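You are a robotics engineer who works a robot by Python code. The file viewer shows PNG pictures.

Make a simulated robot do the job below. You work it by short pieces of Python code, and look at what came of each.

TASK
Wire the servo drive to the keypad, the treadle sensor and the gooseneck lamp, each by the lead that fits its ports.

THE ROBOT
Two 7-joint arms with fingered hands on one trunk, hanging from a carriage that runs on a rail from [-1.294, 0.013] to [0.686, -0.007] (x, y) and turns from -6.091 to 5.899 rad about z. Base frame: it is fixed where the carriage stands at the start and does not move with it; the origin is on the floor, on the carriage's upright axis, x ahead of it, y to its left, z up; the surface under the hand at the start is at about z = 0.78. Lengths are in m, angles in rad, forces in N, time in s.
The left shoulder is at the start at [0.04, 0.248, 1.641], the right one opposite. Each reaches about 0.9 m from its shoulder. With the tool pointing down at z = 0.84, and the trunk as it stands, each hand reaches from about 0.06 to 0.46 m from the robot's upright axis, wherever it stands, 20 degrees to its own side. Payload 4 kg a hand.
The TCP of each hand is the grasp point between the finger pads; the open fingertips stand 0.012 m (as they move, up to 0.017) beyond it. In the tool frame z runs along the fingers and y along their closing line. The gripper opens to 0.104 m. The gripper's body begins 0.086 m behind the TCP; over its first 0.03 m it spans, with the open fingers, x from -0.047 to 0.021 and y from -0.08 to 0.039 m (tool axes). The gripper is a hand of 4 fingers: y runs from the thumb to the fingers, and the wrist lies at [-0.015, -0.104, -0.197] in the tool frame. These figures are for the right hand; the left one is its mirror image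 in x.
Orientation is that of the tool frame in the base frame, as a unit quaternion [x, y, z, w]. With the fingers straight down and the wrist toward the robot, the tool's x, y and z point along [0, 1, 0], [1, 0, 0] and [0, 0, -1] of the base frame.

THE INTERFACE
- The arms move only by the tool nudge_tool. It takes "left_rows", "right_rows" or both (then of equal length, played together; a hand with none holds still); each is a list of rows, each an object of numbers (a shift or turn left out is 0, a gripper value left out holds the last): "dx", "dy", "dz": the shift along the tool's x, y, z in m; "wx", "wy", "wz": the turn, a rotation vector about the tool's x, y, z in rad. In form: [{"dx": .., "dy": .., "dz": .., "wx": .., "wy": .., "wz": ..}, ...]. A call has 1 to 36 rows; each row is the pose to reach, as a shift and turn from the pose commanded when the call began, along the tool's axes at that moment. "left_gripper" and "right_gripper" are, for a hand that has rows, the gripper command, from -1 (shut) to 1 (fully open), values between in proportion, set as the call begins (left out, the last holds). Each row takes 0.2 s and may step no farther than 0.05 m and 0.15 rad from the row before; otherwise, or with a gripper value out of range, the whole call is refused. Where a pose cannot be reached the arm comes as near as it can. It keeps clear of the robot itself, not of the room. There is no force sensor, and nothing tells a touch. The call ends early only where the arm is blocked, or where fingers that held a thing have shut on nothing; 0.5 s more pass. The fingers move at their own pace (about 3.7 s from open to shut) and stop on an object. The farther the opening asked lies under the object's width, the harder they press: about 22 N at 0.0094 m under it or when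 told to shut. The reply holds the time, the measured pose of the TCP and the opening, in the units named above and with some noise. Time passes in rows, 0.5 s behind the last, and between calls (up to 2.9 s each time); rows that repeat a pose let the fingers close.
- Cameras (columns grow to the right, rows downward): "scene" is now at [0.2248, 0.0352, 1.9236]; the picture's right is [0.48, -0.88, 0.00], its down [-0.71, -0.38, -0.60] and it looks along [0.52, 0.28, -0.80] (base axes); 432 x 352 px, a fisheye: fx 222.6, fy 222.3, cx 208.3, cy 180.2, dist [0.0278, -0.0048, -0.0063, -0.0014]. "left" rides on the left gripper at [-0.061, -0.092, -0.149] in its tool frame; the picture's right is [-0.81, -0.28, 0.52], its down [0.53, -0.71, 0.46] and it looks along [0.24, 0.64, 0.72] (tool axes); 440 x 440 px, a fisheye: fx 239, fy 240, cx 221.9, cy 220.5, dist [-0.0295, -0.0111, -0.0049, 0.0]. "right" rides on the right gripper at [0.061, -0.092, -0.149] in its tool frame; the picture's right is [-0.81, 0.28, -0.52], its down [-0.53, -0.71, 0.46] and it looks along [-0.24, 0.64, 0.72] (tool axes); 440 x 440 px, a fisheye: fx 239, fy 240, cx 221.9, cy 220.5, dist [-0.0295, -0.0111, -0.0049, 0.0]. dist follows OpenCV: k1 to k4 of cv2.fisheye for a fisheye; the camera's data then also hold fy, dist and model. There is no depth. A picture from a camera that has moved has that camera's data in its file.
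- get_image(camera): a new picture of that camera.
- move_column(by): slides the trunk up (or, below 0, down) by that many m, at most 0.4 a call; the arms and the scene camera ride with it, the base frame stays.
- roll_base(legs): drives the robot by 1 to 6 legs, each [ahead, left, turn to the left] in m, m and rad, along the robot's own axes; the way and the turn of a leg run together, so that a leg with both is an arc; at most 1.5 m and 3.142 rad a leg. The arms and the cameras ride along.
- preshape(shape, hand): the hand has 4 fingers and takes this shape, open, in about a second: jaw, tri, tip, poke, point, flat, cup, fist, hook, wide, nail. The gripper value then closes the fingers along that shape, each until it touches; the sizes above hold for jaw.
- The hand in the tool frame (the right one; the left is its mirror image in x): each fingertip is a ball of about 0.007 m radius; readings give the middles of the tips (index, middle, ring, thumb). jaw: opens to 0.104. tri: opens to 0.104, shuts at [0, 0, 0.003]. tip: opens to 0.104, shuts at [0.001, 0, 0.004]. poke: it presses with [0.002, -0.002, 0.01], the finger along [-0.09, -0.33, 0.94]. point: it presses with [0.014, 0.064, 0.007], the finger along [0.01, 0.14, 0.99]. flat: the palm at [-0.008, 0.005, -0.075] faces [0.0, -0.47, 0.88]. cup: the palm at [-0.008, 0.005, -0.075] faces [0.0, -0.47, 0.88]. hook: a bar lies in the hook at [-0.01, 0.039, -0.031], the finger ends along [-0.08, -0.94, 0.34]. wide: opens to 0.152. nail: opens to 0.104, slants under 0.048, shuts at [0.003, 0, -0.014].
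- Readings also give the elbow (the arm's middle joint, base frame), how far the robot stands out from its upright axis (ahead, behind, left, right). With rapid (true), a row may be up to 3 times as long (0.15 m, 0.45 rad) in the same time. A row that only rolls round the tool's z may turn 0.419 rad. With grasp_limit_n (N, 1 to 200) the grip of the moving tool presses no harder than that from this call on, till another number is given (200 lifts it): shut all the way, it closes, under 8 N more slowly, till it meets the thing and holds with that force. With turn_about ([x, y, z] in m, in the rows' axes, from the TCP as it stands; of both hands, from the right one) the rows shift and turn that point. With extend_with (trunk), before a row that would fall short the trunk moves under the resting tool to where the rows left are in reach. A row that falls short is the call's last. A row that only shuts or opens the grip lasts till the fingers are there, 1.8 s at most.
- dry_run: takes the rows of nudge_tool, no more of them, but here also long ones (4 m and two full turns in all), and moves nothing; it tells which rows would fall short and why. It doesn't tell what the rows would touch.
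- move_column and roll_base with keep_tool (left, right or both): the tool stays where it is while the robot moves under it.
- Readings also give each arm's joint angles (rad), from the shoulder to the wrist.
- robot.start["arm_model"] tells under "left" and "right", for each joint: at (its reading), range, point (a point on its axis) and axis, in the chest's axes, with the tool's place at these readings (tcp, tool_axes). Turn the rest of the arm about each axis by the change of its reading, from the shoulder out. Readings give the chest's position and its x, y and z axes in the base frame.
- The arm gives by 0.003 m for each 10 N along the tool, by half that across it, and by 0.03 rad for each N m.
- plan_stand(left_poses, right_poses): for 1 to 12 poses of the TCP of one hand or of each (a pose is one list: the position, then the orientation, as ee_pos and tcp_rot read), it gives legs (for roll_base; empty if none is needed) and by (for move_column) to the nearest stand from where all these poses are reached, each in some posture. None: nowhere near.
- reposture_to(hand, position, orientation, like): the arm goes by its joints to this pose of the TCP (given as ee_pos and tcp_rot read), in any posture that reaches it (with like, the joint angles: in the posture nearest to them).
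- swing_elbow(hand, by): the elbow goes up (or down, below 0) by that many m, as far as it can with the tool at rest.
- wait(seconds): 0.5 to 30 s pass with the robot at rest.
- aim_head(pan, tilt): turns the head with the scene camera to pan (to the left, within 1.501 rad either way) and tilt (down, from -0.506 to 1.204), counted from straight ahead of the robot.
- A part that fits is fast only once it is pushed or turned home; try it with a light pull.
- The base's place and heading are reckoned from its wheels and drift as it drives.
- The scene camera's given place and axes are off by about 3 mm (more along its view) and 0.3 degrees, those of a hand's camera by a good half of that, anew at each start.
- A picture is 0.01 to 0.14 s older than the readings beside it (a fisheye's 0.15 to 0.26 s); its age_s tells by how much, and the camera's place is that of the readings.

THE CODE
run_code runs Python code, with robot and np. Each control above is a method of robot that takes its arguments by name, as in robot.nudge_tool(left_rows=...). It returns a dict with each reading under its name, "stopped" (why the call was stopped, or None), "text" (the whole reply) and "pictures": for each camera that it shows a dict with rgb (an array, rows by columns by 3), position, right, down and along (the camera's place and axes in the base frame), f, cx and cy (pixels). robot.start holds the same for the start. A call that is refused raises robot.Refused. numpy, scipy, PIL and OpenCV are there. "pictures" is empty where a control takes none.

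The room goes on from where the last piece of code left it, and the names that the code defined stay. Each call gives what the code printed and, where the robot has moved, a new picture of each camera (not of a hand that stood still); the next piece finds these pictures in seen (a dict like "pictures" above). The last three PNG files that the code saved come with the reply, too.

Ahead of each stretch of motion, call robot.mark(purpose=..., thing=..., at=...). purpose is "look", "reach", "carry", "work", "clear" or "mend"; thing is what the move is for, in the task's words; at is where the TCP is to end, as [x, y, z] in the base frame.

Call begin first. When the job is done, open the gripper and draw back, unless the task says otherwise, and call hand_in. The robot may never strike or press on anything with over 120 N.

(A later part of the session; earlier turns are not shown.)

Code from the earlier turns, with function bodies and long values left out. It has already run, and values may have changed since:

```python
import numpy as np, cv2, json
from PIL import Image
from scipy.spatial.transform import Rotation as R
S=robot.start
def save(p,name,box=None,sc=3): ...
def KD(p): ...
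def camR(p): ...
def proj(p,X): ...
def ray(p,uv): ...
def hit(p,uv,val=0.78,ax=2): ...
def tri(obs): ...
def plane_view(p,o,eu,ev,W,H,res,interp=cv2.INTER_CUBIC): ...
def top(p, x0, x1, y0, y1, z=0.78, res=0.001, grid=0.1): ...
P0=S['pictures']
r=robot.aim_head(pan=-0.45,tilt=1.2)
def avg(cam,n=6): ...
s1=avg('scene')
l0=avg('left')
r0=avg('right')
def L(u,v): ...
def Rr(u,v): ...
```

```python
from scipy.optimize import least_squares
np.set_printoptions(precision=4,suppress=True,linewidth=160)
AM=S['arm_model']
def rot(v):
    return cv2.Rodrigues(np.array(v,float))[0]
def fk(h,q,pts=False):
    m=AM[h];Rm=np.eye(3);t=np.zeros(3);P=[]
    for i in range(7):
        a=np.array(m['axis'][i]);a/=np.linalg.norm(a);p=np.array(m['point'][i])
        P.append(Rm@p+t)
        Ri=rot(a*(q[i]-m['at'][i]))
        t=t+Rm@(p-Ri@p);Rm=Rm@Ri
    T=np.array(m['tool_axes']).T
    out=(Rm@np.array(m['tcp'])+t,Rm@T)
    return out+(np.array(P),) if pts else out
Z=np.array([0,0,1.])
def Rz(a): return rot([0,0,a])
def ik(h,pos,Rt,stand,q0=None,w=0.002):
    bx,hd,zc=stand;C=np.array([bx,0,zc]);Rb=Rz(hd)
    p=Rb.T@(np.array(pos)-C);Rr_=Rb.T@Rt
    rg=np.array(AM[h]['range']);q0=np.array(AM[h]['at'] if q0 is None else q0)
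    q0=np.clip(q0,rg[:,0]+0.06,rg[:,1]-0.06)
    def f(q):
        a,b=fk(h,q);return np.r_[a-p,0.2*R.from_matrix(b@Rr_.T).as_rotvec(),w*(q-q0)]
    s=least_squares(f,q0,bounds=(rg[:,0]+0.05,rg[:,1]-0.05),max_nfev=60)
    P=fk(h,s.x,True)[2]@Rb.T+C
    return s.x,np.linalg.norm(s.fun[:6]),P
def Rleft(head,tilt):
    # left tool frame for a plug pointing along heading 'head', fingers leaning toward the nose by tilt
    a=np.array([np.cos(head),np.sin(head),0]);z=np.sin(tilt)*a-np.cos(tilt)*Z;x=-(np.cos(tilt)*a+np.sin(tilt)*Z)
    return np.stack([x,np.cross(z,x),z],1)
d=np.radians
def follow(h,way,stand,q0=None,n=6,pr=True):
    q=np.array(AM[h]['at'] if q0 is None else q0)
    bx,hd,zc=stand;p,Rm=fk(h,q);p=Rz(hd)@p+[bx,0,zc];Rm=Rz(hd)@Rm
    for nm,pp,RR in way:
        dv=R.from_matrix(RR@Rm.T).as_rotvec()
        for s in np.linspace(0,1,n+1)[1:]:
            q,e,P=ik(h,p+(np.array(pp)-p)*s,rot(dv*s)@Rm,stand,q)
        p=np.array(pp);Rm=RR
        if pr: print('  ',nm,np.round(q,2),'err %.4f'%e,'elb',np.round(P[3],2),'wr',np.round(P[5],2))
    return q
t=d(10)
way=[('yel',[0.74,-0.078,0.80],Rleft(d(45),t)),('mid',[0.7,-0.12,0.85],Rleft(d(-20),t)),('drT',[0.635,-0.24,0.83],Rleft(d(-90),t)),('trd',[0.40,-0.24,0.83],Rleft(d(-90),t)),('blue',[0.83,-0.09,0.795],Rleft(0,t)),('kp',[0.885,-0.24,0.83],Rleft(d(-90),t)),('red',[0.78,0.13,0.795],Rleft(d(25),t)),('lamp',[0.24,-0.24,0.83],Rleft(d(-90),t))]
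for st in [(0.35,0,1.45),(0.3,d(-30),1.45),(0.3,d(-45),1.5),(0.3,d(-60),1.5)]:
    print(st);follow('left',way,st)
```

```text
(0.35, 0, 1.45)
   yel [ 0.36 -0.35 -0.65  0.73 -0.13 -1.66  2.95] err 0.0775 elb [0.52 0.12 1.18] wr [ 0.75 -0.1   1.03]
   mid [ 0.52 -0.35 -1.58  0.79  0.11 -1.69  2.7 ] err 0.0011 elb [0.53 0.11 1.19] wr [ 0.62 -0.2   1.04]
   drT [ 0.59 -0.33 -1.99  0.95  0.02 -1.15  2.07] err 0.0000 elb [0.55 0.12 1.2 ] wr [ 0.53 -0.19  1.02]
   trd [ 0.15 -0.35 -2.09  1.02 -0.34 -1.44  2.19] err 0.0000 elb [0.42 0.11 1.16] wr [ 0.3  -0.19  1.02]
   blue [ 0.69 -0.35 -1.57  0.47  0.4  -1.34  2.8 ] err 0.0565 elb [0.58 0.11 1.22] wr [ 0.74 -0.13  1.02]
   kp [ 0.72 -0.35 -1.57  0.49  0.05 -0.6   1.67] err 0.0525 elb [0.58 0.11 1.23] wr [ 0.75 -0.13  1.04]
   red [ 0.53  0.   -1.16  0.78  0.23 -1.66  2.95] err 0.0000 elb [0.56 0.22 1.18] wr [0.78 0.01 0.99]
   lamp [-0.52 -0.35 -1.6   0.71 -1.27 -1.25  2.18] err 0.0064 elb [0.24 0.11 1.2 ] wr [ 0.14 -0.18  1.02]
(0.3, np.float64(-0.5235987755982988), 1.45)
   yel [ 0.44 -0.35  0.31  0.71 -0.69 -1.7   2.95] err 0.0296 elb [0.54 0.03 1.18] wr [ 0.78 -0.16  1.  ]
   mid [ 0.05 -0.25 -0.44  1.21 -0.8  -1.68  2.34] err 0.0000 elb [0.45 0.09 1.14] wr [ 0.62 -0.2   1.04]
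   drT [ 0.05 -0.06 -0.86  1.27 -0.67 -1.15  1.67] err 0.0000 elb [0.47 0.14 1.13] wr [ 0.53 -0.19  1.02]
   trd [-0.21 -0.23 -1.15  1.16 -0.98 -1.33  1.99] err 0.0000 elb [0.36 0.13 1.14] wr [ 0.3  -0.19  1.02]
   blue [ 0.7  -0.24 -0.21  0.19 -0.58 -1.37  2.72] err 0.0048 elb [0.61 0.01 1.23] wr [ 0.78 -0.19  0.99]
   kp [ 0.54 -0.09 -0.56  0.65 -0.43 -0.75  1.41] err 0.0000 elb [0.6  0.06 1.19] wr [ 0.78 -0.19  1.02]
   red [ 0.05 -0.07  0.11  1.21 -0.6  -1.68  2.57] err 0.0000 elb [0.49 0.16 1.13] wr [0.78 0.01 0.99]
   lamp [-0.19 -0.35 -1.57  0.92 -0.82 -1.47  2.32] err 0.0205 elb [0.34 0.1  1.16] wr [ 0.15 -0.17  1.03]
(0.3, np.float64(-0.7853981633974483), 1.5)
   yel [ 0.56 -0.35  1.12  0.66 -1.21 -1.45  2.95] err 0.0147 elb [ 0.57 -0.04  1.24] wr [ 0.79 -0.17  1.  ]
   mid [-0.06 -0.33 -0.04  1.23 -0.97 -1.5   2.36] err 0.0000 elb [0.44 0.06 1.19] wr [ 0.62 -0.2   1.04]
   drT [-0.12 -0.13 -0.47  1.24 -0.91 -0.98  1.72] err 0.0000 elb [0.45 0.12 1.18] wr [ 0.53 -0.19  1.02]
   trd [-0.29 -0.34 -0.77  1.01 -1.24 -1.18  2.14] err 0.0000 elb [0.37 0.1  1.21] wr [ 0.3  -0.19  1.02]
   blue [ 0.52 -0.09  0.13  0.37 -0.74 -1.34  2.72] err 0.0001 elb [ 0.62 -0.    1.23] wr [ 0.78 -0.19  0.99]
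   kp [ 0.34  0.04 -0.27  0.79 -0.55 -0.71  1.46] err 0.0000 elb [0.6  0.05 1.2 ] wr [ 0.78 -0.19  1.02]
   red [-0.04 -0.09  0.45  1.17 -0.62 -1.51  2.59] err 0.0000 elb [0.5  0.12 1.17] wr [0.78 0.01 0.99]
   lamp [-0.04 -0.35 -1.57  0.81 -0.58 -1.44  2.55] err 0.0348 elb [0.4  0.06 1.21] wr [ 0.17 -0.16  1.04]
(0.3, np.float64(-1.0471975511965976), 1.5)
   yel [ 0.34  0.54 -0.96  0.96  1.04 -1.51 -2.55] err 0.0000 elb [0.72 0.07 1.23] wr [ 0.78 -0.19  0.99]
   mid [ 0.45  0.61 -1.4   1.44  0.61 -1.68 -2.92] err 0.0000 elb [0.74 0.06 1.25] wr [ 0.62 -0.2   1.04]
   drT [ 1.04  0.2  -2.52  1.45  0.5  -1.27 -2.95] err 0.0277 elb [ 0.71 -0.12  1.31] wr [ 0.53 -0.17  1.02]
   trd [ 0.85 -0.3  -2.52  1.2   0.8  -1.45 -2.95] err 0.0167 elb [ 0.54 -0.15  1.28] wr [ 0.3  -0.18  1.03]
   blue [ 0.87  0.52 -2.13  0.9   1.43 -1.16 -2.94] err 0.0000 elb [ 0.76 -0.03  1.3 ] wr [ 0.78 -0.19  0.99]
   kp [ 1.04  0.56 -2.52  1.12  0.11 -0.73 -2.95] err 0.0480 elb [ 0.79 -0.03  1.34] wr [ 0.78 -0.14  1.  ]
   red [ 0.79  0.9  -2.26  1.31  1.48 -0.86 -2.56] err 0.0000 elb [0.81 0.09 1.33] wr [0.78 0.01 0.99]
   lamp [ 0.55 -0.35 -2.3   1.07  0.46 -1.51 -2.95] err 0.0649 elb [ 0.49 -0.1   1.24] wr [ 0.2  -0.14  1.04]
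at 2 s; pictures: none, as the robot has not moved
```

```python
A=[];b=[]
for p,uvs in [(r0,[(390,40),(300,125),(245,178)]),(l0,[(311,2),(333,45),(346,80)]),(s1,[(203,10),(204,90)]),(P0['scene'],[(425,95),(345,210)])]:
    for uv in uvs:
        dd=ray(p,uv);n=np.array([-dd[1],dd[0]]);n/=np.linalg.norm(n);A.append(n);b.append(n@p['position'][:2])
sol=np.linalg.lstsq(np.array(A),np.array(b),rcond=None);print(sol[0],np.array(A)@sol[0]-b)
def Rright(head,tilt):
    a=np.array([np.cos(head),np.sin(head),0]);z=np.sin(tilt)*a-np.cos(tilt)*Z;x=(np.cos(tilt)*a+np.sin(tilt)*Z)
    return np.stack([x,np.cross(z,x),z],1)
t=d(10)
wayL=[('pre',[0.7,-0.05,0.95],Rleft(d(-90),t)),('drT',[0.635,-0.24,0.83],Rleft(d(-90),t)),('mid',[0.7,-0.10,0.85],Rleft(d(-20),t)),('yel',[0.74,-0.078,0.80],Rleft(d(45),t)),('blue',[0.83,-0.09,0.795],Rleft(0,t)),('kp',[0.885,-0.24,0.83],Rleft(d(-90),t)),('red',[0.78,0.13,0.795],Rleft(d(25),t))]
for st in [(0.5,d(-30),1.5),(0.5,d(-45),1.5),(0.42,d(-45),1.55),(0.55,d(-45),1.6),(0.5,d(-60),1.6),(0.45,d(-90),1.6),(0.45,d(-90),1.64)]:
    print(np.round(st,2));follow('left',wayL,st,n=10)
```

```text
[ 1.2045 -0.4707] [-0.0027  0.003   0.0025 -0.0055  0.002   0.0073  0.005   0.0017 -0.016   0.0029]
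[ 0.5  -0.52  1.5 ]
   pre [-0.84  0.03 -0.61  2.02 -1.08 -0.94  1.46] err 0.0000 elb [0.46 0.3  1.26] wr [ 0.6  -0.    1.14]
   drT [-0.26 -0.35 -0.83  0.96 -1.25 -1.06  2.  ] err 0.0000 elb [0.54 0.11 1.21] wr [ 0.53 -0.19  1.02]
   mid [-0.31 -0.35 -0.59  1.19 -1.01 -1.61  2.63] err 0.0000 elb [0.54 0.12 1.21] wr [ 0.62 -0.18  1.04]
   yel [-0.1  -0.35 -0.1   1.14 -0.43 -1.68  2.95] err 0.0695 elb [0.6  0.1  1.19] wr [ 0.81 -0.12  1.01]
   blue [ 0.15 -0.33 -0.36  0.7  -0.71 -1.54  2.87] err 0.0000 elb [0.67 0.06 1.2 ] wr [ 0.78 -0.19  0.99]
   kp [ 0.18 -0.09 -0.82  0.97 -0.65 -0.96  1.75] err 0.0000 elb [0.7  0.11 1.19] wr [ 0.78 -0.19  1.02]
   red [-0.38 -0.14 -0.11  1.4  -0.59 -1.59  2.85] err 0.0000 elb [0.56 0.2  1.19] wr [0.78 0.01 0.99]
[ 0.5  -0.79  1.5 ]
   pre [-0.94  0.   -0.54  2.06 -1.15 -0.99  1.68] err 0.0000 elb [0.52 0.31 1.29] wr [ 0.6  -0.    1.14]
   drT [-0.32 -0.35 -0.64  1.08 -1.29 -1.09  2.05] err 0.0000 elb [0.56 0.11 1.21] wr [ 0.53 -0.19  1.02]
   mid [-0.39 -0.35 -0.43  1.33 -0.98 -1.63  2.69] err 0.0000 elb [0.56 0.12 1.21] wr [ 0.62 -0.18  1.04]
   yel [-0.14 -0.35  0.13  1.25 -0.39 -1.71  2.95] err 0.0685 elb [0.62 0.08 1.19] wr [ 0.82 -0.14  1.  ]
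   blue [-0.03 -0.3  -0.1   1.01 -0.78 -1.57  2.81] err 0.0000 elb [0.65 0.06 1.19] wr [ 0.78 -0.19  0.99]
   kp [ 0.01  0.02 -0.59  1.21 -0.7  -1.02  1.75] err 0.0000 elb [0.71 0.12 1.18] wr [ 0.78 -0.19  1.02]
   red [-0.5  -0.24  0.14  1.51 -0.59 -1.52  2.85] err 0.0000 elb [0.56 0.18 1.21] wr [0.78 0.01 0.99]
[ 0.42 -0.79  1.55]
   pre [-0.8  -0.06 -0.31  1.93 -0.96 -0.82  1.52] err 0.0000 elb [0.45 0.28 1.3 ] wr [ 0.6  -0.    1.14]
   drT [-0.18 -0.35 -0.42  0.91 -1.33 -0.9   2.06] err 0.0000 elb [0.52 0.08 1.25] wr [ 0.53 -0.19  1.02]
   mid [-0.21 -0.35 -0.2   1.12 -0.99 -1.46  2.63] err 0.0000 elb [0.52 0.09 1.25] wr [ 0.62 -0.18  1.04]
   yel [ 0.24 -0.35  0.61  0.75 -0.69 -1.47  2.95] err 0.0476 elb [0.63 0.01 1.25] wr [ 0.81 -0.15  1.  ]
   blue [ 0.44 -0.31  0.81  0.31 -1.49 -1.18  2.89] err 0.0000 elb [ 0.68 -0.02  1.27] wr [ 0.78 -0.19  0.99]
   kp [ 0.17 -0.29  0.16  0.8  -1.19 -0.56  1.57] err 0.0000 elb [0.62 0.03 1.25] wr [ 0.78 -0.19  1.02]
   red [-0.14 -0.34  0.6   1.16 -0.86 -1.28  2.66] err 0.0000 elb [0.55 0.09 1.24] wr [0.78 0.01 0.99]
[ 0.55 -0.79  1.6 ]
   pre [-0.81 -0.06 -0.54  1.64 -1.34 -0.91  2.01] err 0.0000 elb [0.58 0.28 1.36] wr [ 0.6  -0.    1.14]
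   drT [ 0.15 -0.35 -1.57  0.43 -0.45 -1.1   2.64] err 0.0257 elb [0.69 0.02 1.31] wr [ 0.55 -0.17  1.04]
   mid [-0.18 -0.35 -0.46  0.81 -0.84 -1.42  2.95] err 0.0143 elb [0.65 0.08 1.3 ] wr [ 0.63 -0.17  1.05]
   yel [ 0.62 -0.35  2.52  0.53 -2.25 -0.83  2.95] err 0.0740 elb [ 0.8  -0.03  1.33] wr [ 0.85 -0.12  0.99]
   blue [ 0.16 -0.35  0.19  0.47 -0.97 -1.18  2.95] err 0.0264 elb [0.73 0.02 1.3 ] wr [ 0.8  -0.17  1.01]
   kp [ 0.38 -0.32 -0.43  0.08 -1.36 -0.72  2.5 ] err 0.0065 elb [ 0.77 -0.03  1.33] wr [ 0.78 -0.2   1.02]
   red [-0.28 -0.35  0.42  0.98 -0.83 -1.15  2.95] err 0.0036 elb [0.64 0.12 1.3 ] wr [0.78 0.02 0.99]
[ 0.5  -1.05  1.6 ]
   pre [-0.87 -0.09 -0.37  1.72 -1.27 -0.91  2.07] err 0.0000 elb [0.59 0.27 1.37] wr [ 0.6  -0.    1.14]
   drT [ 0.06 -0.35 -0.73  0.42 -1.08 -1.07  2.61] err 0.0002 elb [ 0.64 -0.01  1.3 ] wr [ 0.53 -0.19  1.02]
   mid [-0.22 -0.35 -0.16  0.94 -0.9  -1.41  2.95] err 0.0008 elb [0.62 0.06 1.3 ] wr [ 0.62 -0.18  1.04]
   yel [ 0.73 -0.35  2.52  0.82 -2.03 -0.75  2.95] err 0.0369 elb [ 0.75 -0.12  1.35] wr [ 0.81 -0.15  1.  ]
   blue [ 0.26 -0.35  0.91  0.49 -1.41 -1.08  2.95] err 0.0059 elb [ 0.71 -0.04  1.3 ] wr [ 0.78 -0.19  0.99]
   kp [ 0.02 -0.31  0.3   0.82 -1.47 -0.55  1.95] err 0.0000 elb [0.68 0.01 1.29] wr [ 0.78 -0.19  1.02]
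   red [-0.27 -0.34  0.66  1.03 -0.73 -1.13  2.91] err 0.0000 elb [0.63 0.1  1.29] wr [0.78 0.01 0.99]
[ 0.45 -1.57  1.6 ]
   pre [-1.04 -0.18 -0.15  1.79 -1.18 -0.93  2.37] err 0.0000 elb [0.64 0.22 1.41] wr [ 0.6  -0.    1.14]
   drT [-0.29 -0.27 -0.09  1.02 -1.22 -1.02  2.46] err 0.0000 elb [0.61 0.02 1.29] wr [ 0.53 -0.19  1.02]
   mid [-0.4  -0.35  0.23  1.27 -0.74 -1.36  2.92] err 0.0000 elb [0.59 0.05 1.31] wr [ 0.62 -0.18  1.04]
   yel [ 0.56 -0.24  2.3   0.94 -1.41 -0.93  2.88] err 0.0000 elb [ 0.64 -0.19  1.32] wr [ 0.78 -0.19  0.99]
   blue [ 0.44 -0.29  2.02  0.88 -1.7  -0.75  2.64] err 0.0000 elb [ 0.63 -0.16  1.31] wr [ 0.78 -0.19  0.99]
   kp [ 0.68 -0.27  2.4   1.13 -1.94  0.33  1.2 ] err 0.0000 elb [ 0.63 -0.22  1.34] wr [ 0.78 -0.19  1.02]
   red [ 0.34 -0.18  2.52  1.01  1.81  0.55 -0.86] err 0.0000 elb [ 0.66 -0.12  1.29] wr [0.78 0.01 0.99]
[ 0.45 -1.57  1.64]
   pre [-0.94 -0.17 -0.12  1.62 -1.21 -0.9   2.45] err 0.0000 elb [0.64 0.2  1.43] wr [ 0.6  -0.    1.14]
   drT [-0.12 -0.24 -0.09  0.68 -1.27 -0.96  2.66] err 0.0000 elb [ 0.62 -0.03  1.32] wr [ 0.53 -0.19  1.02]
   mid [-0.27 -0.35  0.36  1.03 -0.81 -1.23  2.95] err 0.0017 elb [0.6  0.01 1.34] wr [ 0.62 -0.18  1.04]
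   yel [ 0.48 -0.11  2.43  0.68 -1.57 -0.83  2.95] err 0.0114 elb [ 0.68 -0.17  1.34] wr [ 0.78 -0.18  1.  ]
   blue [ 0.25 -0.08  1.68  0.39 -1.59 -0.85  2.95] err 0.0011 elb [ 0.7  -0.12  1.32] wr [ 0.78 -0.19  0.99]
   kp [ 0.11 -0.29  1.28  0.85 -1.98 -0.21  2.2 ] err 0.0000 elb [ 0.63 -0.09  1.32] wr [ 0.78 -0.19  1.02]
   red [-0.08 -0.21  1.59  0.65 -0.87 -0.79  2.78] err 0.0000 elb [ 0.66 -0.01  1.32] wr [0.78 0.01 0.99]
at 2 s; pictures: none, as the robot has not moved
```

```python
def jac(h,q):
    m=AM[h];Rm=np.eye(3);t=np.zeros(3);P=[];Ax=[]
    for i in range(7):
        a=np.array(m['axis'][i]);p=np.array(m['point'][i])
        P.append(Rm@p+t);Ax.append(Rm@a)
        Ri=rot(a*(q[i]-m['at'][i]));t=t+Rm@(p-Ri@p);Rm=Rm@Ri
    x=Rm@np.array(m['tcp'])+t;P=np.array(P);Ax=np.array(Ax)
    return x,Rm@np.array(m['tool_axes']).T,np.vstack([np.cross(Ax,x-P).T,0.2*Ax.T]),P
def ik3(h,pos,Rt,stand,q):
    bx,hd,zc=stand;C=np.array([bx,0,zc]);Rb=Rz(hd);p=Rb.T@(np.array(pos)-C);Rr_=Rb.T@Rt;q=np.array(q,float)
    idx=[0,1,3,4,5,6]
    for it in range(30):
        x,Rm,J,P=jac(h,q);e=np.r_[p-x,0.2*cv2.Rodrigues(Rr_@Rm.T)[0].ravel()]
        if np.linalg.norm(e)<2e-4: return q,P@Rb.T+C
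        J=J[:,idx];dq=J.T@np.linalg.solve(J@J.T+1e-4*np.eye(6),e);dq*=min(1,0.5/np.abs(dq).max());q[idx]+=dq;q[3]=max(q[3],0.2)
    return None,None
def margin(h,q):
    rg=np.array(AM[h]['range']);m=np.minimum(q-rg[:,0],rg[:,1]-q);m[3]=min(m[3],q[3]-0.3);return m.min()
def best(h,pos,Rt,stand,q7=2.3):
    out=(-1,None)
    for q3 in [-0.8,-0.4,0,0.4,0.8,1.2,1.6]:
        q,P=ik3(h,pos,Rt,stand,[0.1,0,q3,1.1,-0.8,-1.2,q7])
        if q is not None and margin(h,q)>out[0]: out=(margin(h,q),q)
    return out
t=d(8)
keys=[('yel',[0.74,-0.078,0.80],Rleft(d(45),t)),('drT',[0.635,-0.24,0.83],Rleft(d(-90),t)),('trd',[0.40,-0.24,0.83],Rleft(d(-90),t)),('blue',[0.83,-0.09,0.795],Rleft(0,t)),('kp',[0.885,-0.24,0.83],Rleft(d(-90),t)),('red',[0.78,0.13,0.795],Rleft(d(25),t)),('lamp',[0.24,-0.24,0.83],Rleft(d(-90),t))]
import time;t0=time.time()
for hd in [-60,-75,-90,-105]:
  for zc in [1.42,1.52]:
    for bx in [0.1,0.2,0.3]:
        o=[best('left',p,Rt,(bx,d(hd),zc)) for n,p,Rt in keys]
        print(hd,zc,bx,np.round([a[0] for a in o],2),None if o[0][1] is None else np.round(o[0][1],2))
print(time.time()-t0)
```

```text
-60 1.42 0.1 [ 0.07  0.81  0.48 -1.    0.33  0.54  0.28] [ 0.75  0.21  1.2   0.37 -1.09 -1.58  2.89]
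-60 1.42 0.2 [0.17 0.67 0.43 0.4  0.86 0.33 0.03] [ 0.37 -0.12  0.8   1.06 -0.7  -1.84  2.83]
-60 1.42 0.3 [ 0.01  0.5   0.18  0.26  0.88  0.2  -0.2 ] [ 0.22 -0.4   0.8   1.37 -0.8  -1.83  2.82]
-60 1.52 0.1 [-1.    0.82  0.58 -1.   -1.   -1.    0.24] None
-60 1.52 0.2 [-1.    0.79  0.37 -1.    0.21  0.5   0.  ] None
-60 1.52 0.3 [ 0.09  0.64  0.15  0.37  0.69  0.26 -1.  ] [ 0.61 -0.31  1.6   0.84 -1.39 -1.31  2.87]
-75 1.42 0.1 [0.4  0.79 0.54 0.44 0.67 0.6  0.33] [ 0.65  0.17  1.6   0.84 -1.23 -1.57  2.6 ]
-75 1.42 0.2 [0.22 0.62 0.32 0.42 1.05 0.33 0.15] [ 0.61 -0.18  1.6   1.28 -1.2  -1.58  2.52]
-75 1.42 0.3 [ 0.06  0.57  0.32  0.22  0.87  0.25 -0.11] [-0.01 -0.25  0.8   1.54 -0.46 -1.95  2.91]
-75 1.52 0.1 [-1.    0.96  0.62 -1.   -1.   -1.    0.38] None
-75 1.52 0.2 [0.2  0.8  0.53 0.26 0.59 0.48 0.12] [ 0.51  0.06  1.6   0.69 -1.14 -1.39  2.8 ]
-75 1.52 0.3 [ 0.14  0.65  0.28  0.37  0.91  0.34 -1.  ] [ 0.26 -0.24  1.2   1.08 -0.76 -1.55  2.86]
-90 1.42 0.1 [0.31 0.54 0.45 0.61 0.81 0.54 0.19] [ 0.34  0.26  1.6   0.98 -0.86 -1.69  2.55]
-90 1.42 0.2 [0.28 0.56 0.38 0.4  0.58 0.37 0.2 ] [ 0.34 -0.08  1.6   1.38 -0.86 -1.73  2.5 ]
-90 1.42 0.3 [0.08 0.46 0.19 0.3  0.56 0.24 0.01] [ 0.01 -0.32  1.2   1.64 -0.49 -1.89  2.77]
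-90 1.52 0.1 [-1.    0.66  0.66 -1.    0.03 -1.    0.43] None
-90 1.52 0.2 [0.28 0.63 0.44 0.47 0.74 0.52 0.25] [ 0.28  0.1   1.6   0.86 -0.8  -1.48  2.73]
-90 1.52 0.3 [ 0.19  0.68  0.41  0.4   0.68  0.23 -0.06] [ 0.28 -0.21  1.6   1.19 -0.79 -1.49  2.71]
-105 1.42 0.1 [0.23 0.22 0.38 0.6  0.74 0.57 0.33] [-0.08  0.32  1.6   0.96 -0.37 -1.78  2.64]
-105 1.42 0.2 [0.15 0.31 0.35 0.43 0.43 0.34 0.06] [-0.01 -0.02  1.6   1.38 -0.43 -1.86  2.61]
-105 1.42 0.3 [0.09 0.32 0.2  0.33 0.38 0.13 0.08] [ 0.05 -0.31  1.6   1.66 -0.48 -1.84  2.64]
-105 1.52 0.1 [-1.    0.46  0.41 -1.    0.01 -1.    0.36] None
-105 1.52 0.2 [0.24 0.41 0.48 0.49 0.68 0.45 0.21] [-0.01  0.15  1.6   0.86 -0.41 -1.54  2.76]
-105 1.52 0.3 [0.24 0.47 0.26 0.34 0.46 0.21 0.11] [ 0.04 -0.17  1.6   1.22 -0.45 -1.58  2.77]
2.1489338874816895
at 2 s; pictures: none, as the robot has not moved
```

```python
R0=np.array([[0,1,0],[1,0,0],[0,0,-1.]]).T
def Robs(yaw,pitch): return Rz(yaw)@rot([0,pitch,0])@R0
CR=np.array([0.061,-0.092,-0.149]);CL=np.array([-0.061,-0.092,-0.149])
def bestR(pos,Rt,stand):
    out=(-1,None,None)
    for q3 in [-2,-1.6,-1.2,-0.8,-0.4,0,0.4,0.8,1.2,1.6,2]:
        q,P=ik3('right',pos,Rt,stand,[0.3,0,q3,1.1,0,-1.0,0.5])
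        if q is not None and margin('right',q)>out[0]: out=(margin('right',q),q,P[3])
    return out
Ro=Robs(0,d(15));print(Ro)
for hd in [-60,-68,-75]:
  for zc in [1.36,1.42]:
    for bx in [0.12,0.16,0.2]:
        st=(bx,d(hd),zc)
        o=[best('left',p,Rt,st) for n,p,Rt in keys]
        b=[bestR(np.array([cx,-0.10,1.02])-Ro@CR,Ro,st) for cx in [0.0,0.14,0.37,0.45]]
        print(hd,zc,bx,np.round([a[0] for a in o],2),np.round([a[0] for a in b],2),b[2][1],b[2][2])
```

```text
[[ 0.      0.9659 -0.2588]
 [ 1.      0.      0.    ]
 [ 0.     -0.2588 -0.9659]]
-60 1.36 0.12 [0.28 0.64 0.33 0.45 0.76 0.4  0.19] [0.1  0.31 0.41 0.16] [ 0.716   0.008  -1.6     1.5235  0.518  -1.1777  0.5548] [ 0.0555 -0.3288  1.1145]
-60 1.36 0.16 [0.18 0.6  0.34 0.33 0.94 0.28 0.08] [0.08 0.23 0.52 0.29] [ 0.6746  0.1196 -1.6     1.6734  0.4655 -1.212   0.5763] [ 0.0592 -0.3385  1.105 ]
-60 1.36 0.2 [ 0.06  0.57  0.36  0.23  0.95  0.18 -0.02] [0.07 0.17 0.63 0.41] [ 0.6297  0.2288 -1.6     1.8076  0.4135 -1.236   0.5879] [ 0.0618 -0.3447  1.0985]
-60 1.42 0.12 [0.23 0.79 0.47 0.13 0.48 0.47 0.23] [0.3  0.49 0.38 0.1 ] [ 0.6216 -0.0249 -1.6     1.3478  0.4522 -1.0484  0.4938] [ 0.0524 -0.302   1.1565]
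-60 1.42 0.16 [0.27 0.75 0.47 0.47 0.7  0.35 0.13] [0.28 0.42 0.49 0.25] [ 0.5831  0.0927 -1.6     1.504   0.398  -1.0817  0.5202] [ 0.0547 -0.3133  1.1475]
-60 1.42 0.2 [0.17 0.67 0.43 0.4  0.86 0.33 0.03] [0.27 0.36 0.61 0.38] [ 0.5419  0.2052 -1.6     1.6404  0.3463 -1.1029  0.5368] [ 0.0568 -0.3209  1.1421]
-68 1.36 0.12 [0.33 0.64 0.32 0.41 0.91 0.42 0.28] [0.13 0.36 0.3  0.03] [ 0.6725 -0.1049 -1.6     1.4321  0.5225 -1.1721  0.4198] [ 0.0388 -0.2898  1.1096]
-68 1.36 0.16 [0.2  0.55 0.25 0.38 1.06 0.33 0.16] [0.1  0.28 0.42 0.17] [ 0.6399  0.0146 -1.6     1.5919  0.4784 -1.2081  0.4418] [ 0.0412 -0.2996  1.0989]
-68 1.36 0.2 [0.13 0.51 0.27 0.31 0.98 0.24 0.04] [0.08 0.21 0.53 0.3 ] [ 0.6051  0.1304 -1.6     1.7337  0.4361 -1.2328  0.4536] [ 0.0429 -0.3056  1.0917]
-68 1.42 0.12 [0.36 0.75 0.4  0.43 0.66 0.48 0.3 ] [ 0.33  0.54  0.26 -0.05] [ 0.58   -0.137  -1.6     1.2501  0.4619 -1.0378  0.3518] [ 0.0388 -0.2626  1.1542]
-68 1.42 0.16 [0.3  0.7  0.39 0.49 0.84 0.41 0.2 ] [0.3  0.46 0.39 0.12] [ 0.5503 -0.0101 -1.6     1.4196  0.4157 -1.0748  0.3789] [ 0.0394 -0.2739  1.1433]
-68 1.42 0.2 [0.21 0.66 0.39 0.37 0.99 0.29 0.09] [0.28 0.4  0.51 0.26] [ 0.5188  0.1099 -1.6     1.5657  0.3734 -1.0981  0.3951] [ 0.0402 -0.2811  1.1366]
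-75 1.36 0.12 [0.35 0.58 0.45 0.46 1.   0.47 0.24] [ 0.16  0.41  0.2  -0.09] [ 0.6221 -0.1981 -1.6     1.3545  0.5175 -1.1704  0.2984] [ 0.0281 -0.2536  1.1059]
-75 1.36 0.16 [0.26 0.53 0.27 0.33 1.04 0.35 0.23] [0.13 0.32 0.33 0.07] [ 0.5987 -0.0723 -1.6     1.5229  0.482  -1.2082  0.3212] [ 0.0294 -0.2632  1.094 ]
-75 1.36 0.2 [0.14 0.49 0.19 0.28 0.94 0.26 0.11] [0.1  0.25 0.45 0.2 ] [ 0.5737  0.0485 -1.6     1.6709  0.4493 -1.2337  0.3335] [ 0.0304 -0.269   1.0861]
-75 1.42 0.12 [0.43 0.74 0.47 0.56 0.77 0.53 0.34] [ 0.36  0.58  0.17 -0.19] [ 0.5327 -0.2304 -1.6     1.1653  0.4622 -1.0303  0.2255] [ 0.0313 -0.2268  1.1535]
-75 1.42 0.16 [0.35 0.68 0.33 0.46 0.94 0.41 0.26] [0.32 0.5  0.31 0.02] [ 0.512  -0.0954 -1.6     1.3471  0.4242 -1.0714  0.2534] [ 0.0302 -0.2377  1.1406]
-75 1.42 0.2 [0.22 0.62 0.32 0.42 1.05 0.33 0.15] [0.3  0.43 0.43 0.17] [ 0.4899  0.0303 -1.6     1.5014  0.391  -1.0971  0.2697] [ 0.03   -0.2446  1.1326]
at 2 s; pictures: none, as the robot has not moved
```

```python
LOG=[];last=r
def meas(r,h): return np.array(r[h+'_ee_pos'],float),R.from_quat(r[h+'_tcp_rot']).as_matrix()
CMD={h:meas(r,h) for h in ['left','right']}
def rv(M): return R.from_matrix(M).as_rotvec()
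def path(start,way,vs=0.035,vr=0.12,n=None,ease=True):
    # poses through waypoints (rounded by a spline), eased
    from scipy.interpolate import PchipInterpolator
    W=[start]+[(np.array(p,float),M) for p,M in way]
    seg=[max(np.linalg.norm(W[i+1][0]-W[i][0])/vs,np.linalg.norm(rv(W[i+1][1]@W[i][1].T))/vr,1e-3) for i in range(len(W)-1)]
    T=np.r_[0,np.cumsum(seg)]
    if n is None: n=max(1,int(np.ceil(T[-1]*(1.15 if ease else 1))))
    u=np.arange(1,n+1)/n
    if ease and n>2: u=u-0.35*np.sin(2*np.pi*u)/(2*np.pi)
    f=PchipInterpolator(T,np.array([w[0] for w in W]));out=[]
    for s in u*T[-1]:
        i=min(np.searchsorted(T,s,side='right')-1,len(seg)-1);a=(s-T[i])/seg[i]
        out.append((f(s),rot(rv(W[i+1][1]@W[i][1].T)*a)@W[i][1]))
    return out
def rows_of(h,poses):
    p0,M0=CMD[h];rows=[]
    for p,M in poses:
        a=M0.T@(p-p0);w=rv(M0.T@M)
        rows.append(dict(zip(['dx','dy','dz','wx','wy','wz'],[float(x) for x in np.r_[a,w]])))
    return rows
def show(r,hs=('left',)):
    print('t',r['t'],'stopped',r['stopped'],'chest',r['chest position'],'base',r['robot x, y, heading'])
    for h in hs:
        p,M=meas(r,h)
        print(h,p,'err',np.round((p-CMD[h][0])*1000,1),'mm',np.round(np.degrees(rv(M@CMD[h][1].T)),2),'deg; open',r[h+'_opening'],'q',r[h+'_joint angles'],'elbow',r[h+'_elbow'])
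        print('   tips',np.array(r[h+'_fingertips']).tolist())
    if r['stopped']: print(r['text'])
def go(left=None,right=None,lg=None,rg=None,dry=False,vs=0.035,vr=0.12,n=None,ease=True,hold=0,**kw):
    global last
    ways={h:w for h,w in (('left',left),('right',right)) if w is not None}
    if n is None: n=max(len(path(CMD[h],w,vs,vr,None,ease)) for h,w in ways.items())
    ps={h:path(CMD[h],w,vs,vr,n,ease) for h,w in ways.items()}
    args={h+'_rows':rows_of(h,p+[p[-1]]*hold) for h,p in ps.items()}
    if dry:
        o=robot.dry_run(**args);print(n,'rows:',o['text']);return o
    if lg is not None: args['left_gripper']=float(lg)
    if rg is not None: args['right_gripper']=float(rg)
    o=robot.nudge_tool(**args,**kw);last=o
    for h in ps: CMD[h]=ps[h][-1]
    LOG.append((dict(CMD),{k:v for k,v in o.items()}))
    show(o,list(ps))
    extra=[l for l in o['text'].split('\n') if not l.startswith(('t:','left_','right_','trunk travel','robot x','stands out','chest','head pan'))]
    if extra: print(extra)
    return o
LA=[([0.62,0.04,1.16],Rleft(d(-45),d(8)))];RA=[([0.42,-0.16,1.085],Ro)]
go(left=LA,right=RA,dry=True)
```

```text
8 rows: every row is in reach
left fingertips at the last pose, as now bent (base frame): [[0.665, 0.077, 1.159], [0.653, 0.09, 1.156], [0.642, 0.103, 1.157], [0.578, -0.001, 1.159]]
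right fingertips at the last pose, as now bent (base frame): [[0.475, -0.154, 1.068], [0.475, -0.171, 1.066], [0.476, -0.188, 1.07], [0.362, -0.16, 1.099]]
at 2 s; pictures: scene
```

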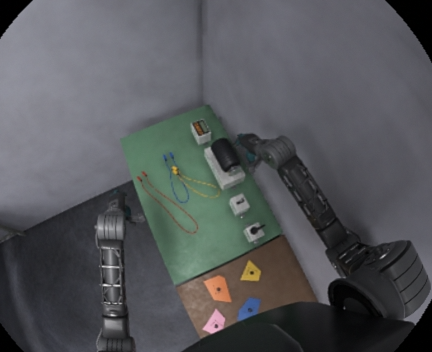

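```python
s0=P0['scene'];print(s0['position'],s1['position'])
a=top(s0,0.15,0.5,-0.42,-0.22,res=0.0004,grid=0.05);b=top(s1,0.15,0.5,-0.42,-0.22,res=0.0004,grid=0.05)
Image.fromarray(np.vstack([a,b])).save('a.png')
# gooseneck plane from right camera
d1=ray(r0,(91.7,413.5));d2=ray(r0,(96,438));n=np.cross(d1,d2)
dk=np.array([0.257,-0.368,0.78])-s1['position'];k=s1['position']+dk*(n@(r0['position']-s1['position']))/(n@dk);print('knee',k,'foot',hit(r0,(91.7,413.5),0.87))
```

```text
[0.2248 0.0352 1.9236] [ 0.2105 -0.0244  1.9063]
knee [ 0.2475 -0.2976  1.0107] foot [ 0.2418 -0.3002  0.87  ]
at 2 s; pictures: a.png
```

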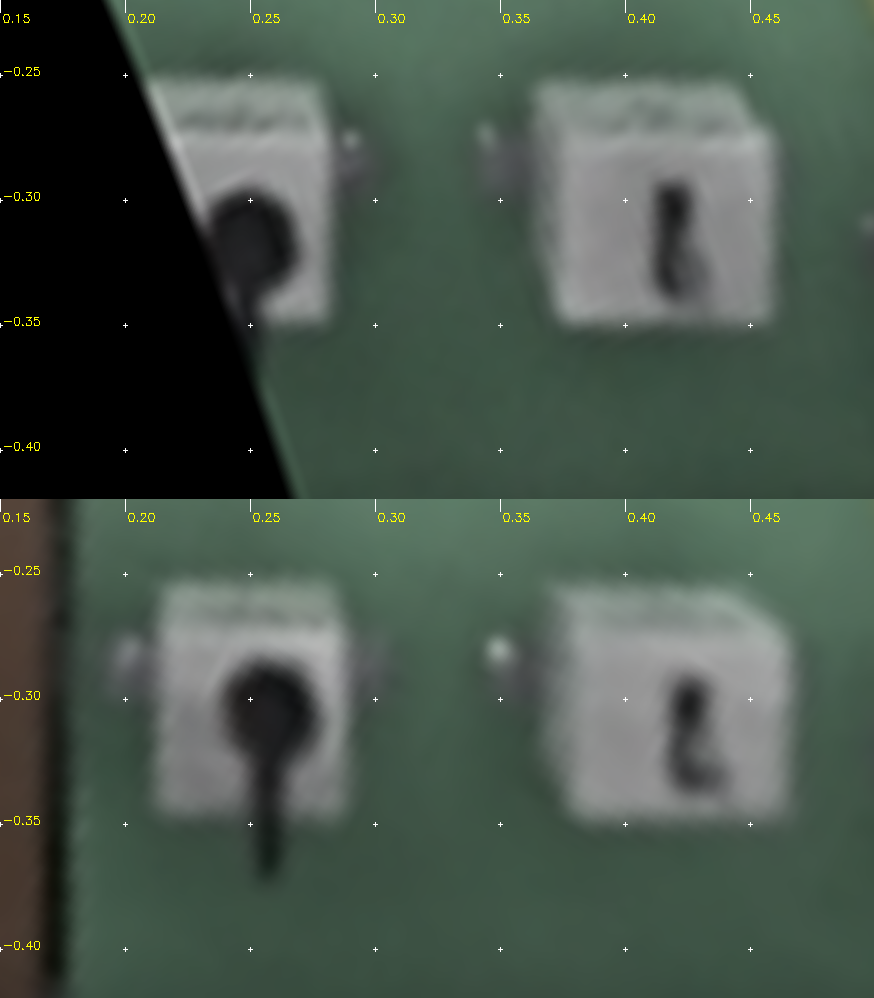

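```python
CAMT={'left':(CL,(R0.T@camR(l0))),'right':(CR,(R0.T@camR(r0)))}
def vcam(h,p,M):
    c=dict(l0);off,Mc=CAMT[h];Mw=M@Mc;c['position']=np.array(p)+M@off;c['right'],c['down'],c['along']=Mw.T;return c
Ro=Robs(d(-8),d(15))
print(proj(vcam('right',[0.42,-0.12,0.88],Ro),[[0.635,-0.265,0.828],[0.635,-0.22,0.828],[0.71,-0.265,0.828],[0.56,-0.265,0.828]]))
LA=[([0.62,0.04,1.16],Rleft(d(-45),d(8)))];RA=[([0.42,-0.12,1.10],Ro)]
robot.mark(purpose="reach",thing="yellow lead (treadle sensor)",at=[0.74,-0.078,0.80])
o=go(left=LA,right=RA,rg=-0.6)
print(o['stands out'])
```

```text
[[321.0242 170.8585]
 [301.2395 156.0016]
 [322.2266 139.8061]
 [317.7782 210.4403]]
t 3.7 stopped None chest [0.0006, 0.0001, 1.6402] base [-0.0011, 0.0036, 0.001]
left [0.6179 0.041  1.1617] err [-2.1  1.   1.7] mm [ 0.15 -0.13  0.11] deg; open 0.1037 q [0.572, -0.058, -0.747, 1.101, -0.304, -1.401, 1.571] elbow [0.2356, 0.2097, 1.3821]
   tips [[-0.0061, 0.0581, 0.0033], [0.0108, 0.058, 0.0045], [0.0275, 0.0609, 0.0], [0.0, -0.0596, 0.0016]]
right [ 0.4171 -0.1185  1.0989] err [-2.9  1.5 -1.1] mm [-0.22  0.    0.1 ] deg; open 0.0202 q [-0.019, 0.211, -0.511, 1.772, -0.072, -1.349, 0.695] elbow [0.0617, -0.2998, 1.3175]
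   tips [[0.0057, 0.0127, 0.0025], [-0.0108, 0.015, 0.003], [-0.0269, 0.0181, 0.0], [0.0012, -0.0118, 0.001]]
["left joints allow a turn about the tool's z of: [2.618, -0.698]", "right joints allow a turn about the tool's z of: [1.047, -3.665]"]
[0.675, 0.094, 0.314, 0.372]
at 4 s; pictures: scene, right, left
```

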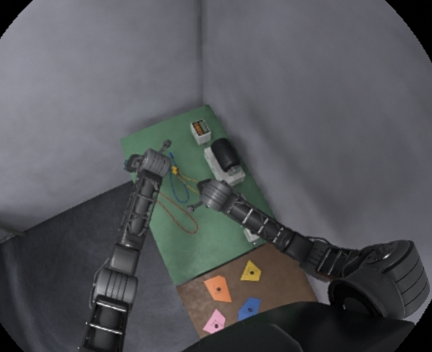

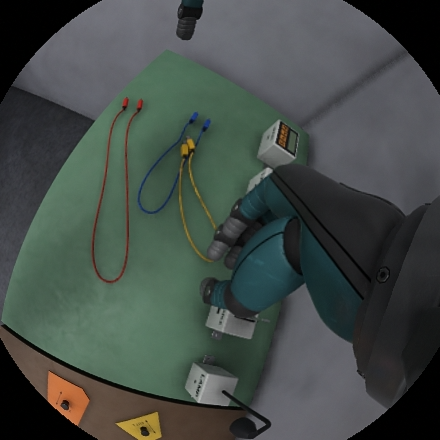

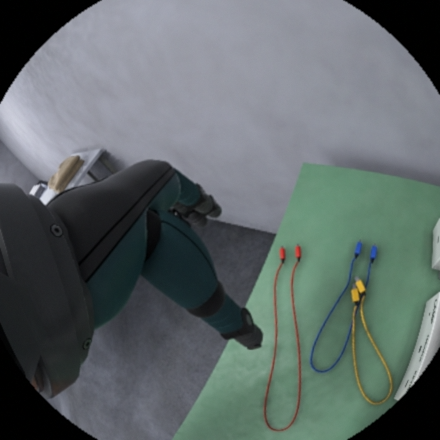

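```python
l1=avg('left');r1=avg('right')
for h,p in (('left',l1),('right',r1)): print(h,o['pictures'][h]['position'] if h in o['pictures'] else None,p['position'],vcam(h,*CMD[h])['position'])
print('head',tri([(r1,(243,427)),(s1,proj(s1,[0.257,-0.305,0.78])[0])]))
print('knee',tri([(r1,(269,425)),(s1,proj(s1,[0.257,-0.368,0.78])[0])]))
robot.mark(purpose="reach",thing="yellow lead (treadle sensor)",at=[0.74,-0.078,0.80])
th=d(-70);Lg=0.14*(th/2)/np.sin(th/2)
o=robot.roll_base(legs=[[float(Lg*np.cos(th/2)),float(-Lg*np.sin(th/2)),float(th)]],keep_tool='both')
print(o['text']);show(o,('left','right'))
```

```text
left None [ 0.5797 -0.0532  1.3179] [ 0.583  -0.0531  1.316 ]
right None [ 0.3774 -0.0488  1.2674] [ 0.3787 -0.0526  1.2677]
head (array([ 0.2457, -0.2403,  1.0366]), [array([ 0.8, -0.4]), array([-0.1,  0.3])])
knee (array([ 0.2446, -0.2894,  1.0313]), [array([ 1.7, -1. ]), array([-0.2,  0.7])])
t: 12.1
left_ee_pos: [0.6182, 0.0226, 1.1618]
left_tcp_rot: [0.399, 0.914, -0.028, 0.067]
left_opening: 0.1037
left_shape: jaw
left_fingertips: [[-0.0061, 0.0581, 0.0033], [0.0108, 0.058, 0.0045], [0.0275, 0.0609, 0.0], [0.0, -0.0596, 0.0016]]
left_joint angles: [-0.588, 0.548, -0.003, 2.201, -0.195, -1.7, 2.028]
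left_elbow: [0.3932, 0.3144, 1.3932]
right_ee_pos: [0.4134, -0.1288, 1.1007]
right_tcp_rot: [0.759, 0.638, -0.084, -0.102]
right_opening: 0.021
right_shape: jaw
right_fingertips: [[0.0056, 0.0174, 0.0046], [-0.01, 0.017, 0.0036], [-0.0269, 0.0181, 0.0], [-0.0002, -0.018, 0.0034]]
right_joint angles: [0.12, -0.126, -1.079, 1.466, -0.072, -1.269, 0.323]
right_elbow: [0.0094, -0.1808, 1.3255]
trunk travel left (down, up): [-0.763, 0.0]
robot x, y, heading: [0.1089, -0.002, -0.95]
stands out: [0.354, 0.159, 0.505, 0.311]
chest position: [0.1062, -0.0006, 1.641]
chest axes: [[0.5818, -0.8133, -0.0001], [0.8133, 0.5818, 0.0001], [0.0, -0.0001, 1.0]]
head pan, tilt: [-0.45, 1.197]
cut short: leg 1
t 12.1 stopped None chest [0.1062, -0.0006, 1.641] base [0.1089, -0.002, -0.95]
left [0.6182 0.0226 1.1618] err [ -1.8 -17.4   1.8] mm [-0.15 -0.32 -2.16] deg; open 0.1037 q [-0.588, 0.548, -0.003, 2.201, -0.195, -1.7, 2.028] elbow [0.3932, 0.3144, 1.3932]
   tips [[-0.0061, 0.0581, 0.0033], [0.0108, 0.058, 0.0045], [0.0275, 0.0609, 0.0], [0.0, -0.0596, 0.0016]]
right [ 0.4134 -0.1288  1.1007] err [-6.6 -8.8  0.7] mm [ 0.18  0.16 -1.92] deg; open 0.021 q [0.12, -0.126, -1.079, 1.466, -0.072, -1.269, 0.323] elbow [0.0094, -0.1808, 1.3255]
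   tips [[0.0056, 0.0174, 0.0046], [-0.01, 0.017, 0.0036], [-0.0269, 0.0181, 0.0], [-0.0002, -0.018, 0.0034]]
at 12 s; pictures: scene, right, left
```

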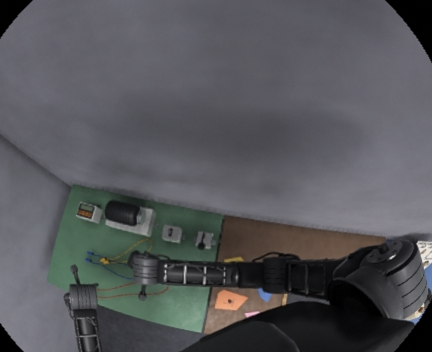

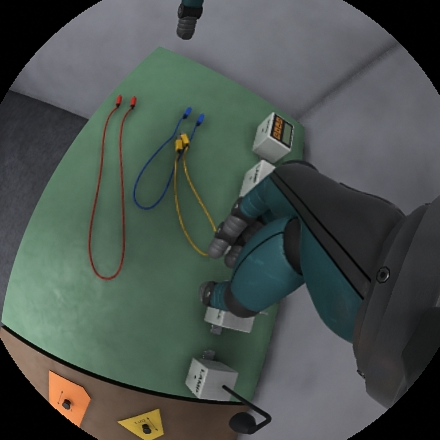

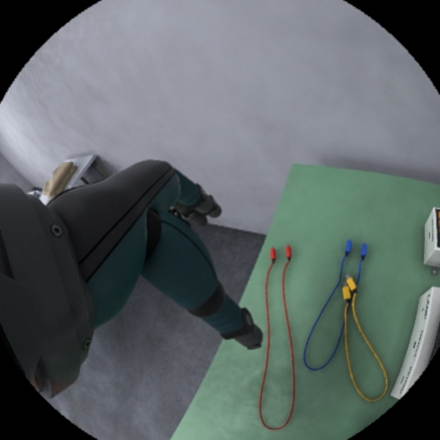

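```python
o=robot.roll_base(legs=[[0,0,-0.31]],keep_tool='both')
show(o,('left','right'));print(o['text'].split('\n')[-1])
def armpts(o,h):
    C=np.array(o['chest position']);Ax=np.array(o['chest axes']).T
    return fk(h,o[h+'_joint angles'],True)[2]@Ax.T+C
def segd(a,b,p):
    s=np.clip((p-a)@(b-a)/((b-a)@(b-a)),0,1);return np.linalg.norm(a+s*(b-a)-p)
HEAD=np.array([0.2457,-0.241,1.036])
Pp=armpts(o,'right')-[0,0,0.22];cl=segd(Pp[3],Pp[5],HEAD);print(Pp[3],Pp[5],cl)
if cl>0.105:
    o=robot.move_column(by=-0.22);last=o
    show(o,('left','right'))
```

```text
t 13.1 stopped None chest [0.1062, -0.0007, 1.641] base [0.1033, 0.0012, -0.986]
left [0.6179 0.0229 1.1617] err [ -2.1 -17.1   1.7] mm [-0.21 -0.17 -2.17] deg; open 0.1037 q [-0.644, 0.538, 0.044, 2.218, -0.188, -1.688, 2.046] elbow [0.3946, 0.3132, 1.4]
   tips [[-0.0061, 0.0581, 0.0033], [0.0108, 0.058, 0.0045], [0.0275, 0.0609, 0.0], [0.0, -0.0596, 0.0016]]
right [ 0.413  -0.1287  1.1011] err [-7.  -8.7  1.1] mm [-0.09  0.26 -2.14] deg; open 0.021 q [0.124, -0.145, -1.096, 1.445, -0.07, -1.265, 0.307] elbow [0.0114, -0.1742, 1.326]
   tips [[0.0056, 0.0174, 0.0046], [-0.01, 0.017, 0.0036], [-0.0269, 0.0181, 0.0], [-0.0002, -0.018, 0.0034]]
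cut short: leg 1
[ 0.0121 -0.1747  1.1081] [ 0.3626 -0.1348  1.0982] 0.11335301579253547
t 16.4 stopped None chest [0.1057, -0.0013, 1.4216] base [0.1033, 0.0012, -0.986]
left [0.6199 0.0254 0.9418] err [  -0.1  -14.6 -218.2] mm [-0.   -0.26 -2.05] deg; open 0.1037 q [-0.646, 0.538, 0.044, 2.218, -0.188, -1.688, 2.046] elbow [0.3958, 0.3121, 1.1803]
   tips [[-0.0061, 0.0581, 0.0033], [0.0108, 0.058, 0.0045], [0.0275, 0.0609, 0.0], [0.0, -0.0596, 0.0016]]
right [ 0.4132 -0.1272  0.8814] err [  -6.8   -7.2 -218.6] mm [-0.09  0.26 -2.14] deg; open 0.021 q [0.122, -0.147, -1.098, 1.445, -0.07, -1.267, 0.309] elbow [0.0154, -0.177, 1.1114]
   tips [[0.0056, 0.0174, 0.0046], [-0.01, 0.017, 0.0036], [-0.0269, 0.0181, 0.0], [-0.0002, -0.018, 0.0034]]
at 16 s; pictures: scene, right, left
```

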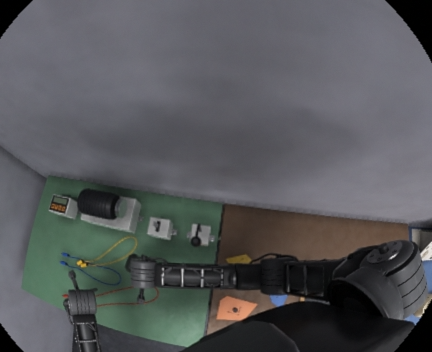

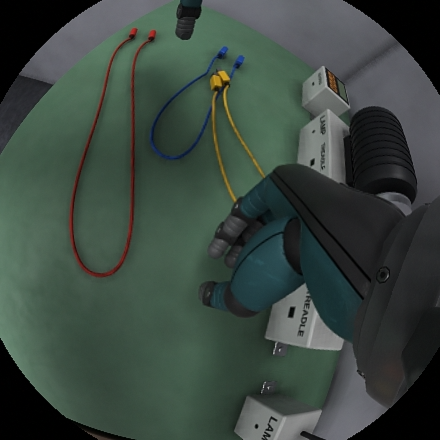

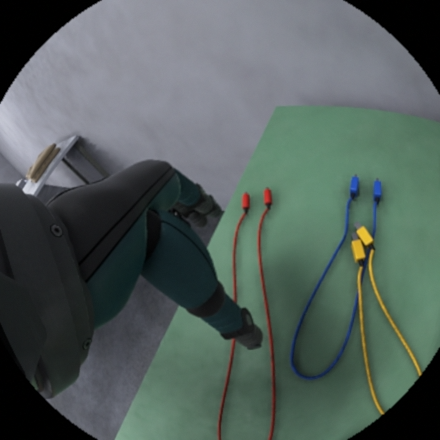

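```python
CMD={h:meas(o,h) for h in ['left','right']}
l2=avg('left');r2=avg('right')
save(l2,'left.png',box=(330,165,400,275),sc=9)
save(r2,'right.png',box=(195,40,255,100),sc=14)
a=plane_view(r2,[0.97,-0.265,0.88],[-1,0,0],[0,0,-1],1000,250,0.0004)
b=plane_view(r2,[0.57,-0.26,0.88],[-1,0,0],[0,0,-1],1000,250,0.0004)
Image.fromarray(np.vstack([a,b])).save('a.png')
```

```text
at 16 s; pictures: left.png, right.png, a.png
```

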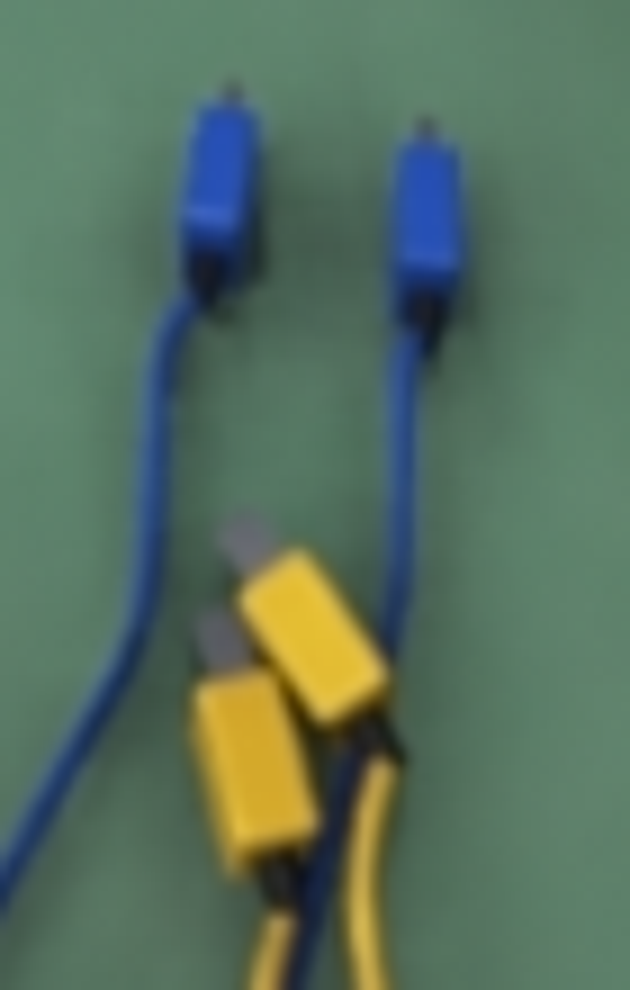

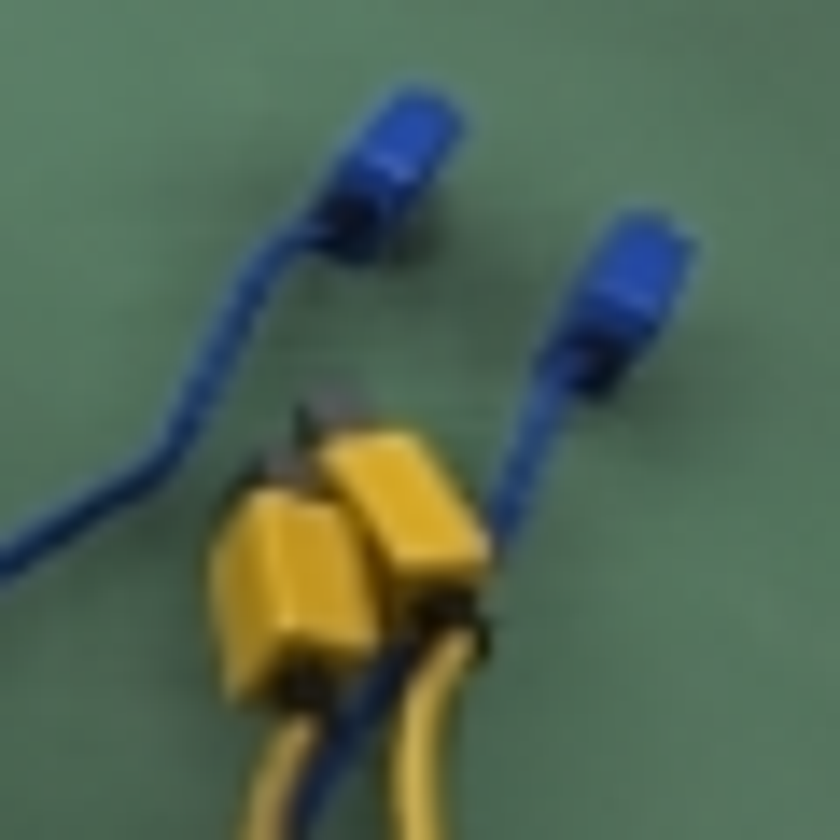

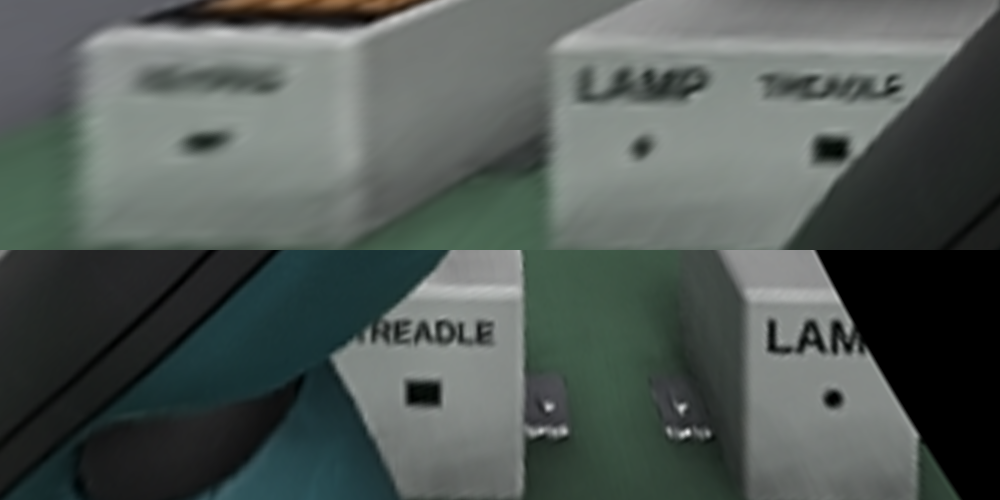

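```python
def look(p,X,half=0.03,N=400,up=Z):
    X=np.array(X,float);a=X-p['position'];a/=np.linalg.norm(a);ru=np.cross(a,up);ru/=np.linalg.norm(ru);dn=np.cross(a,ru)
    return plane_view(p,X-half*ru-half*dn,ru,dn,N,N,2*half/N,cv2.INTER_LANCZOS4)
def gam(im,g=0.75): return (255*(im/255.)**g).astype(np.uint8)
rowsI=[]
for X in ([0.785,0.11,0.792],[0.83,-0.072,0.797],[0.735,-0.073,0.797]):
    rowsI.append(np.hstack([look(p,X,0.04,350) for p in (l2,r2,r1,l1)]))
Image.fromarray(gam(np.vstack(rowsI))).save('a.png')
```

```text
at 16 s; pictures: a.png
```

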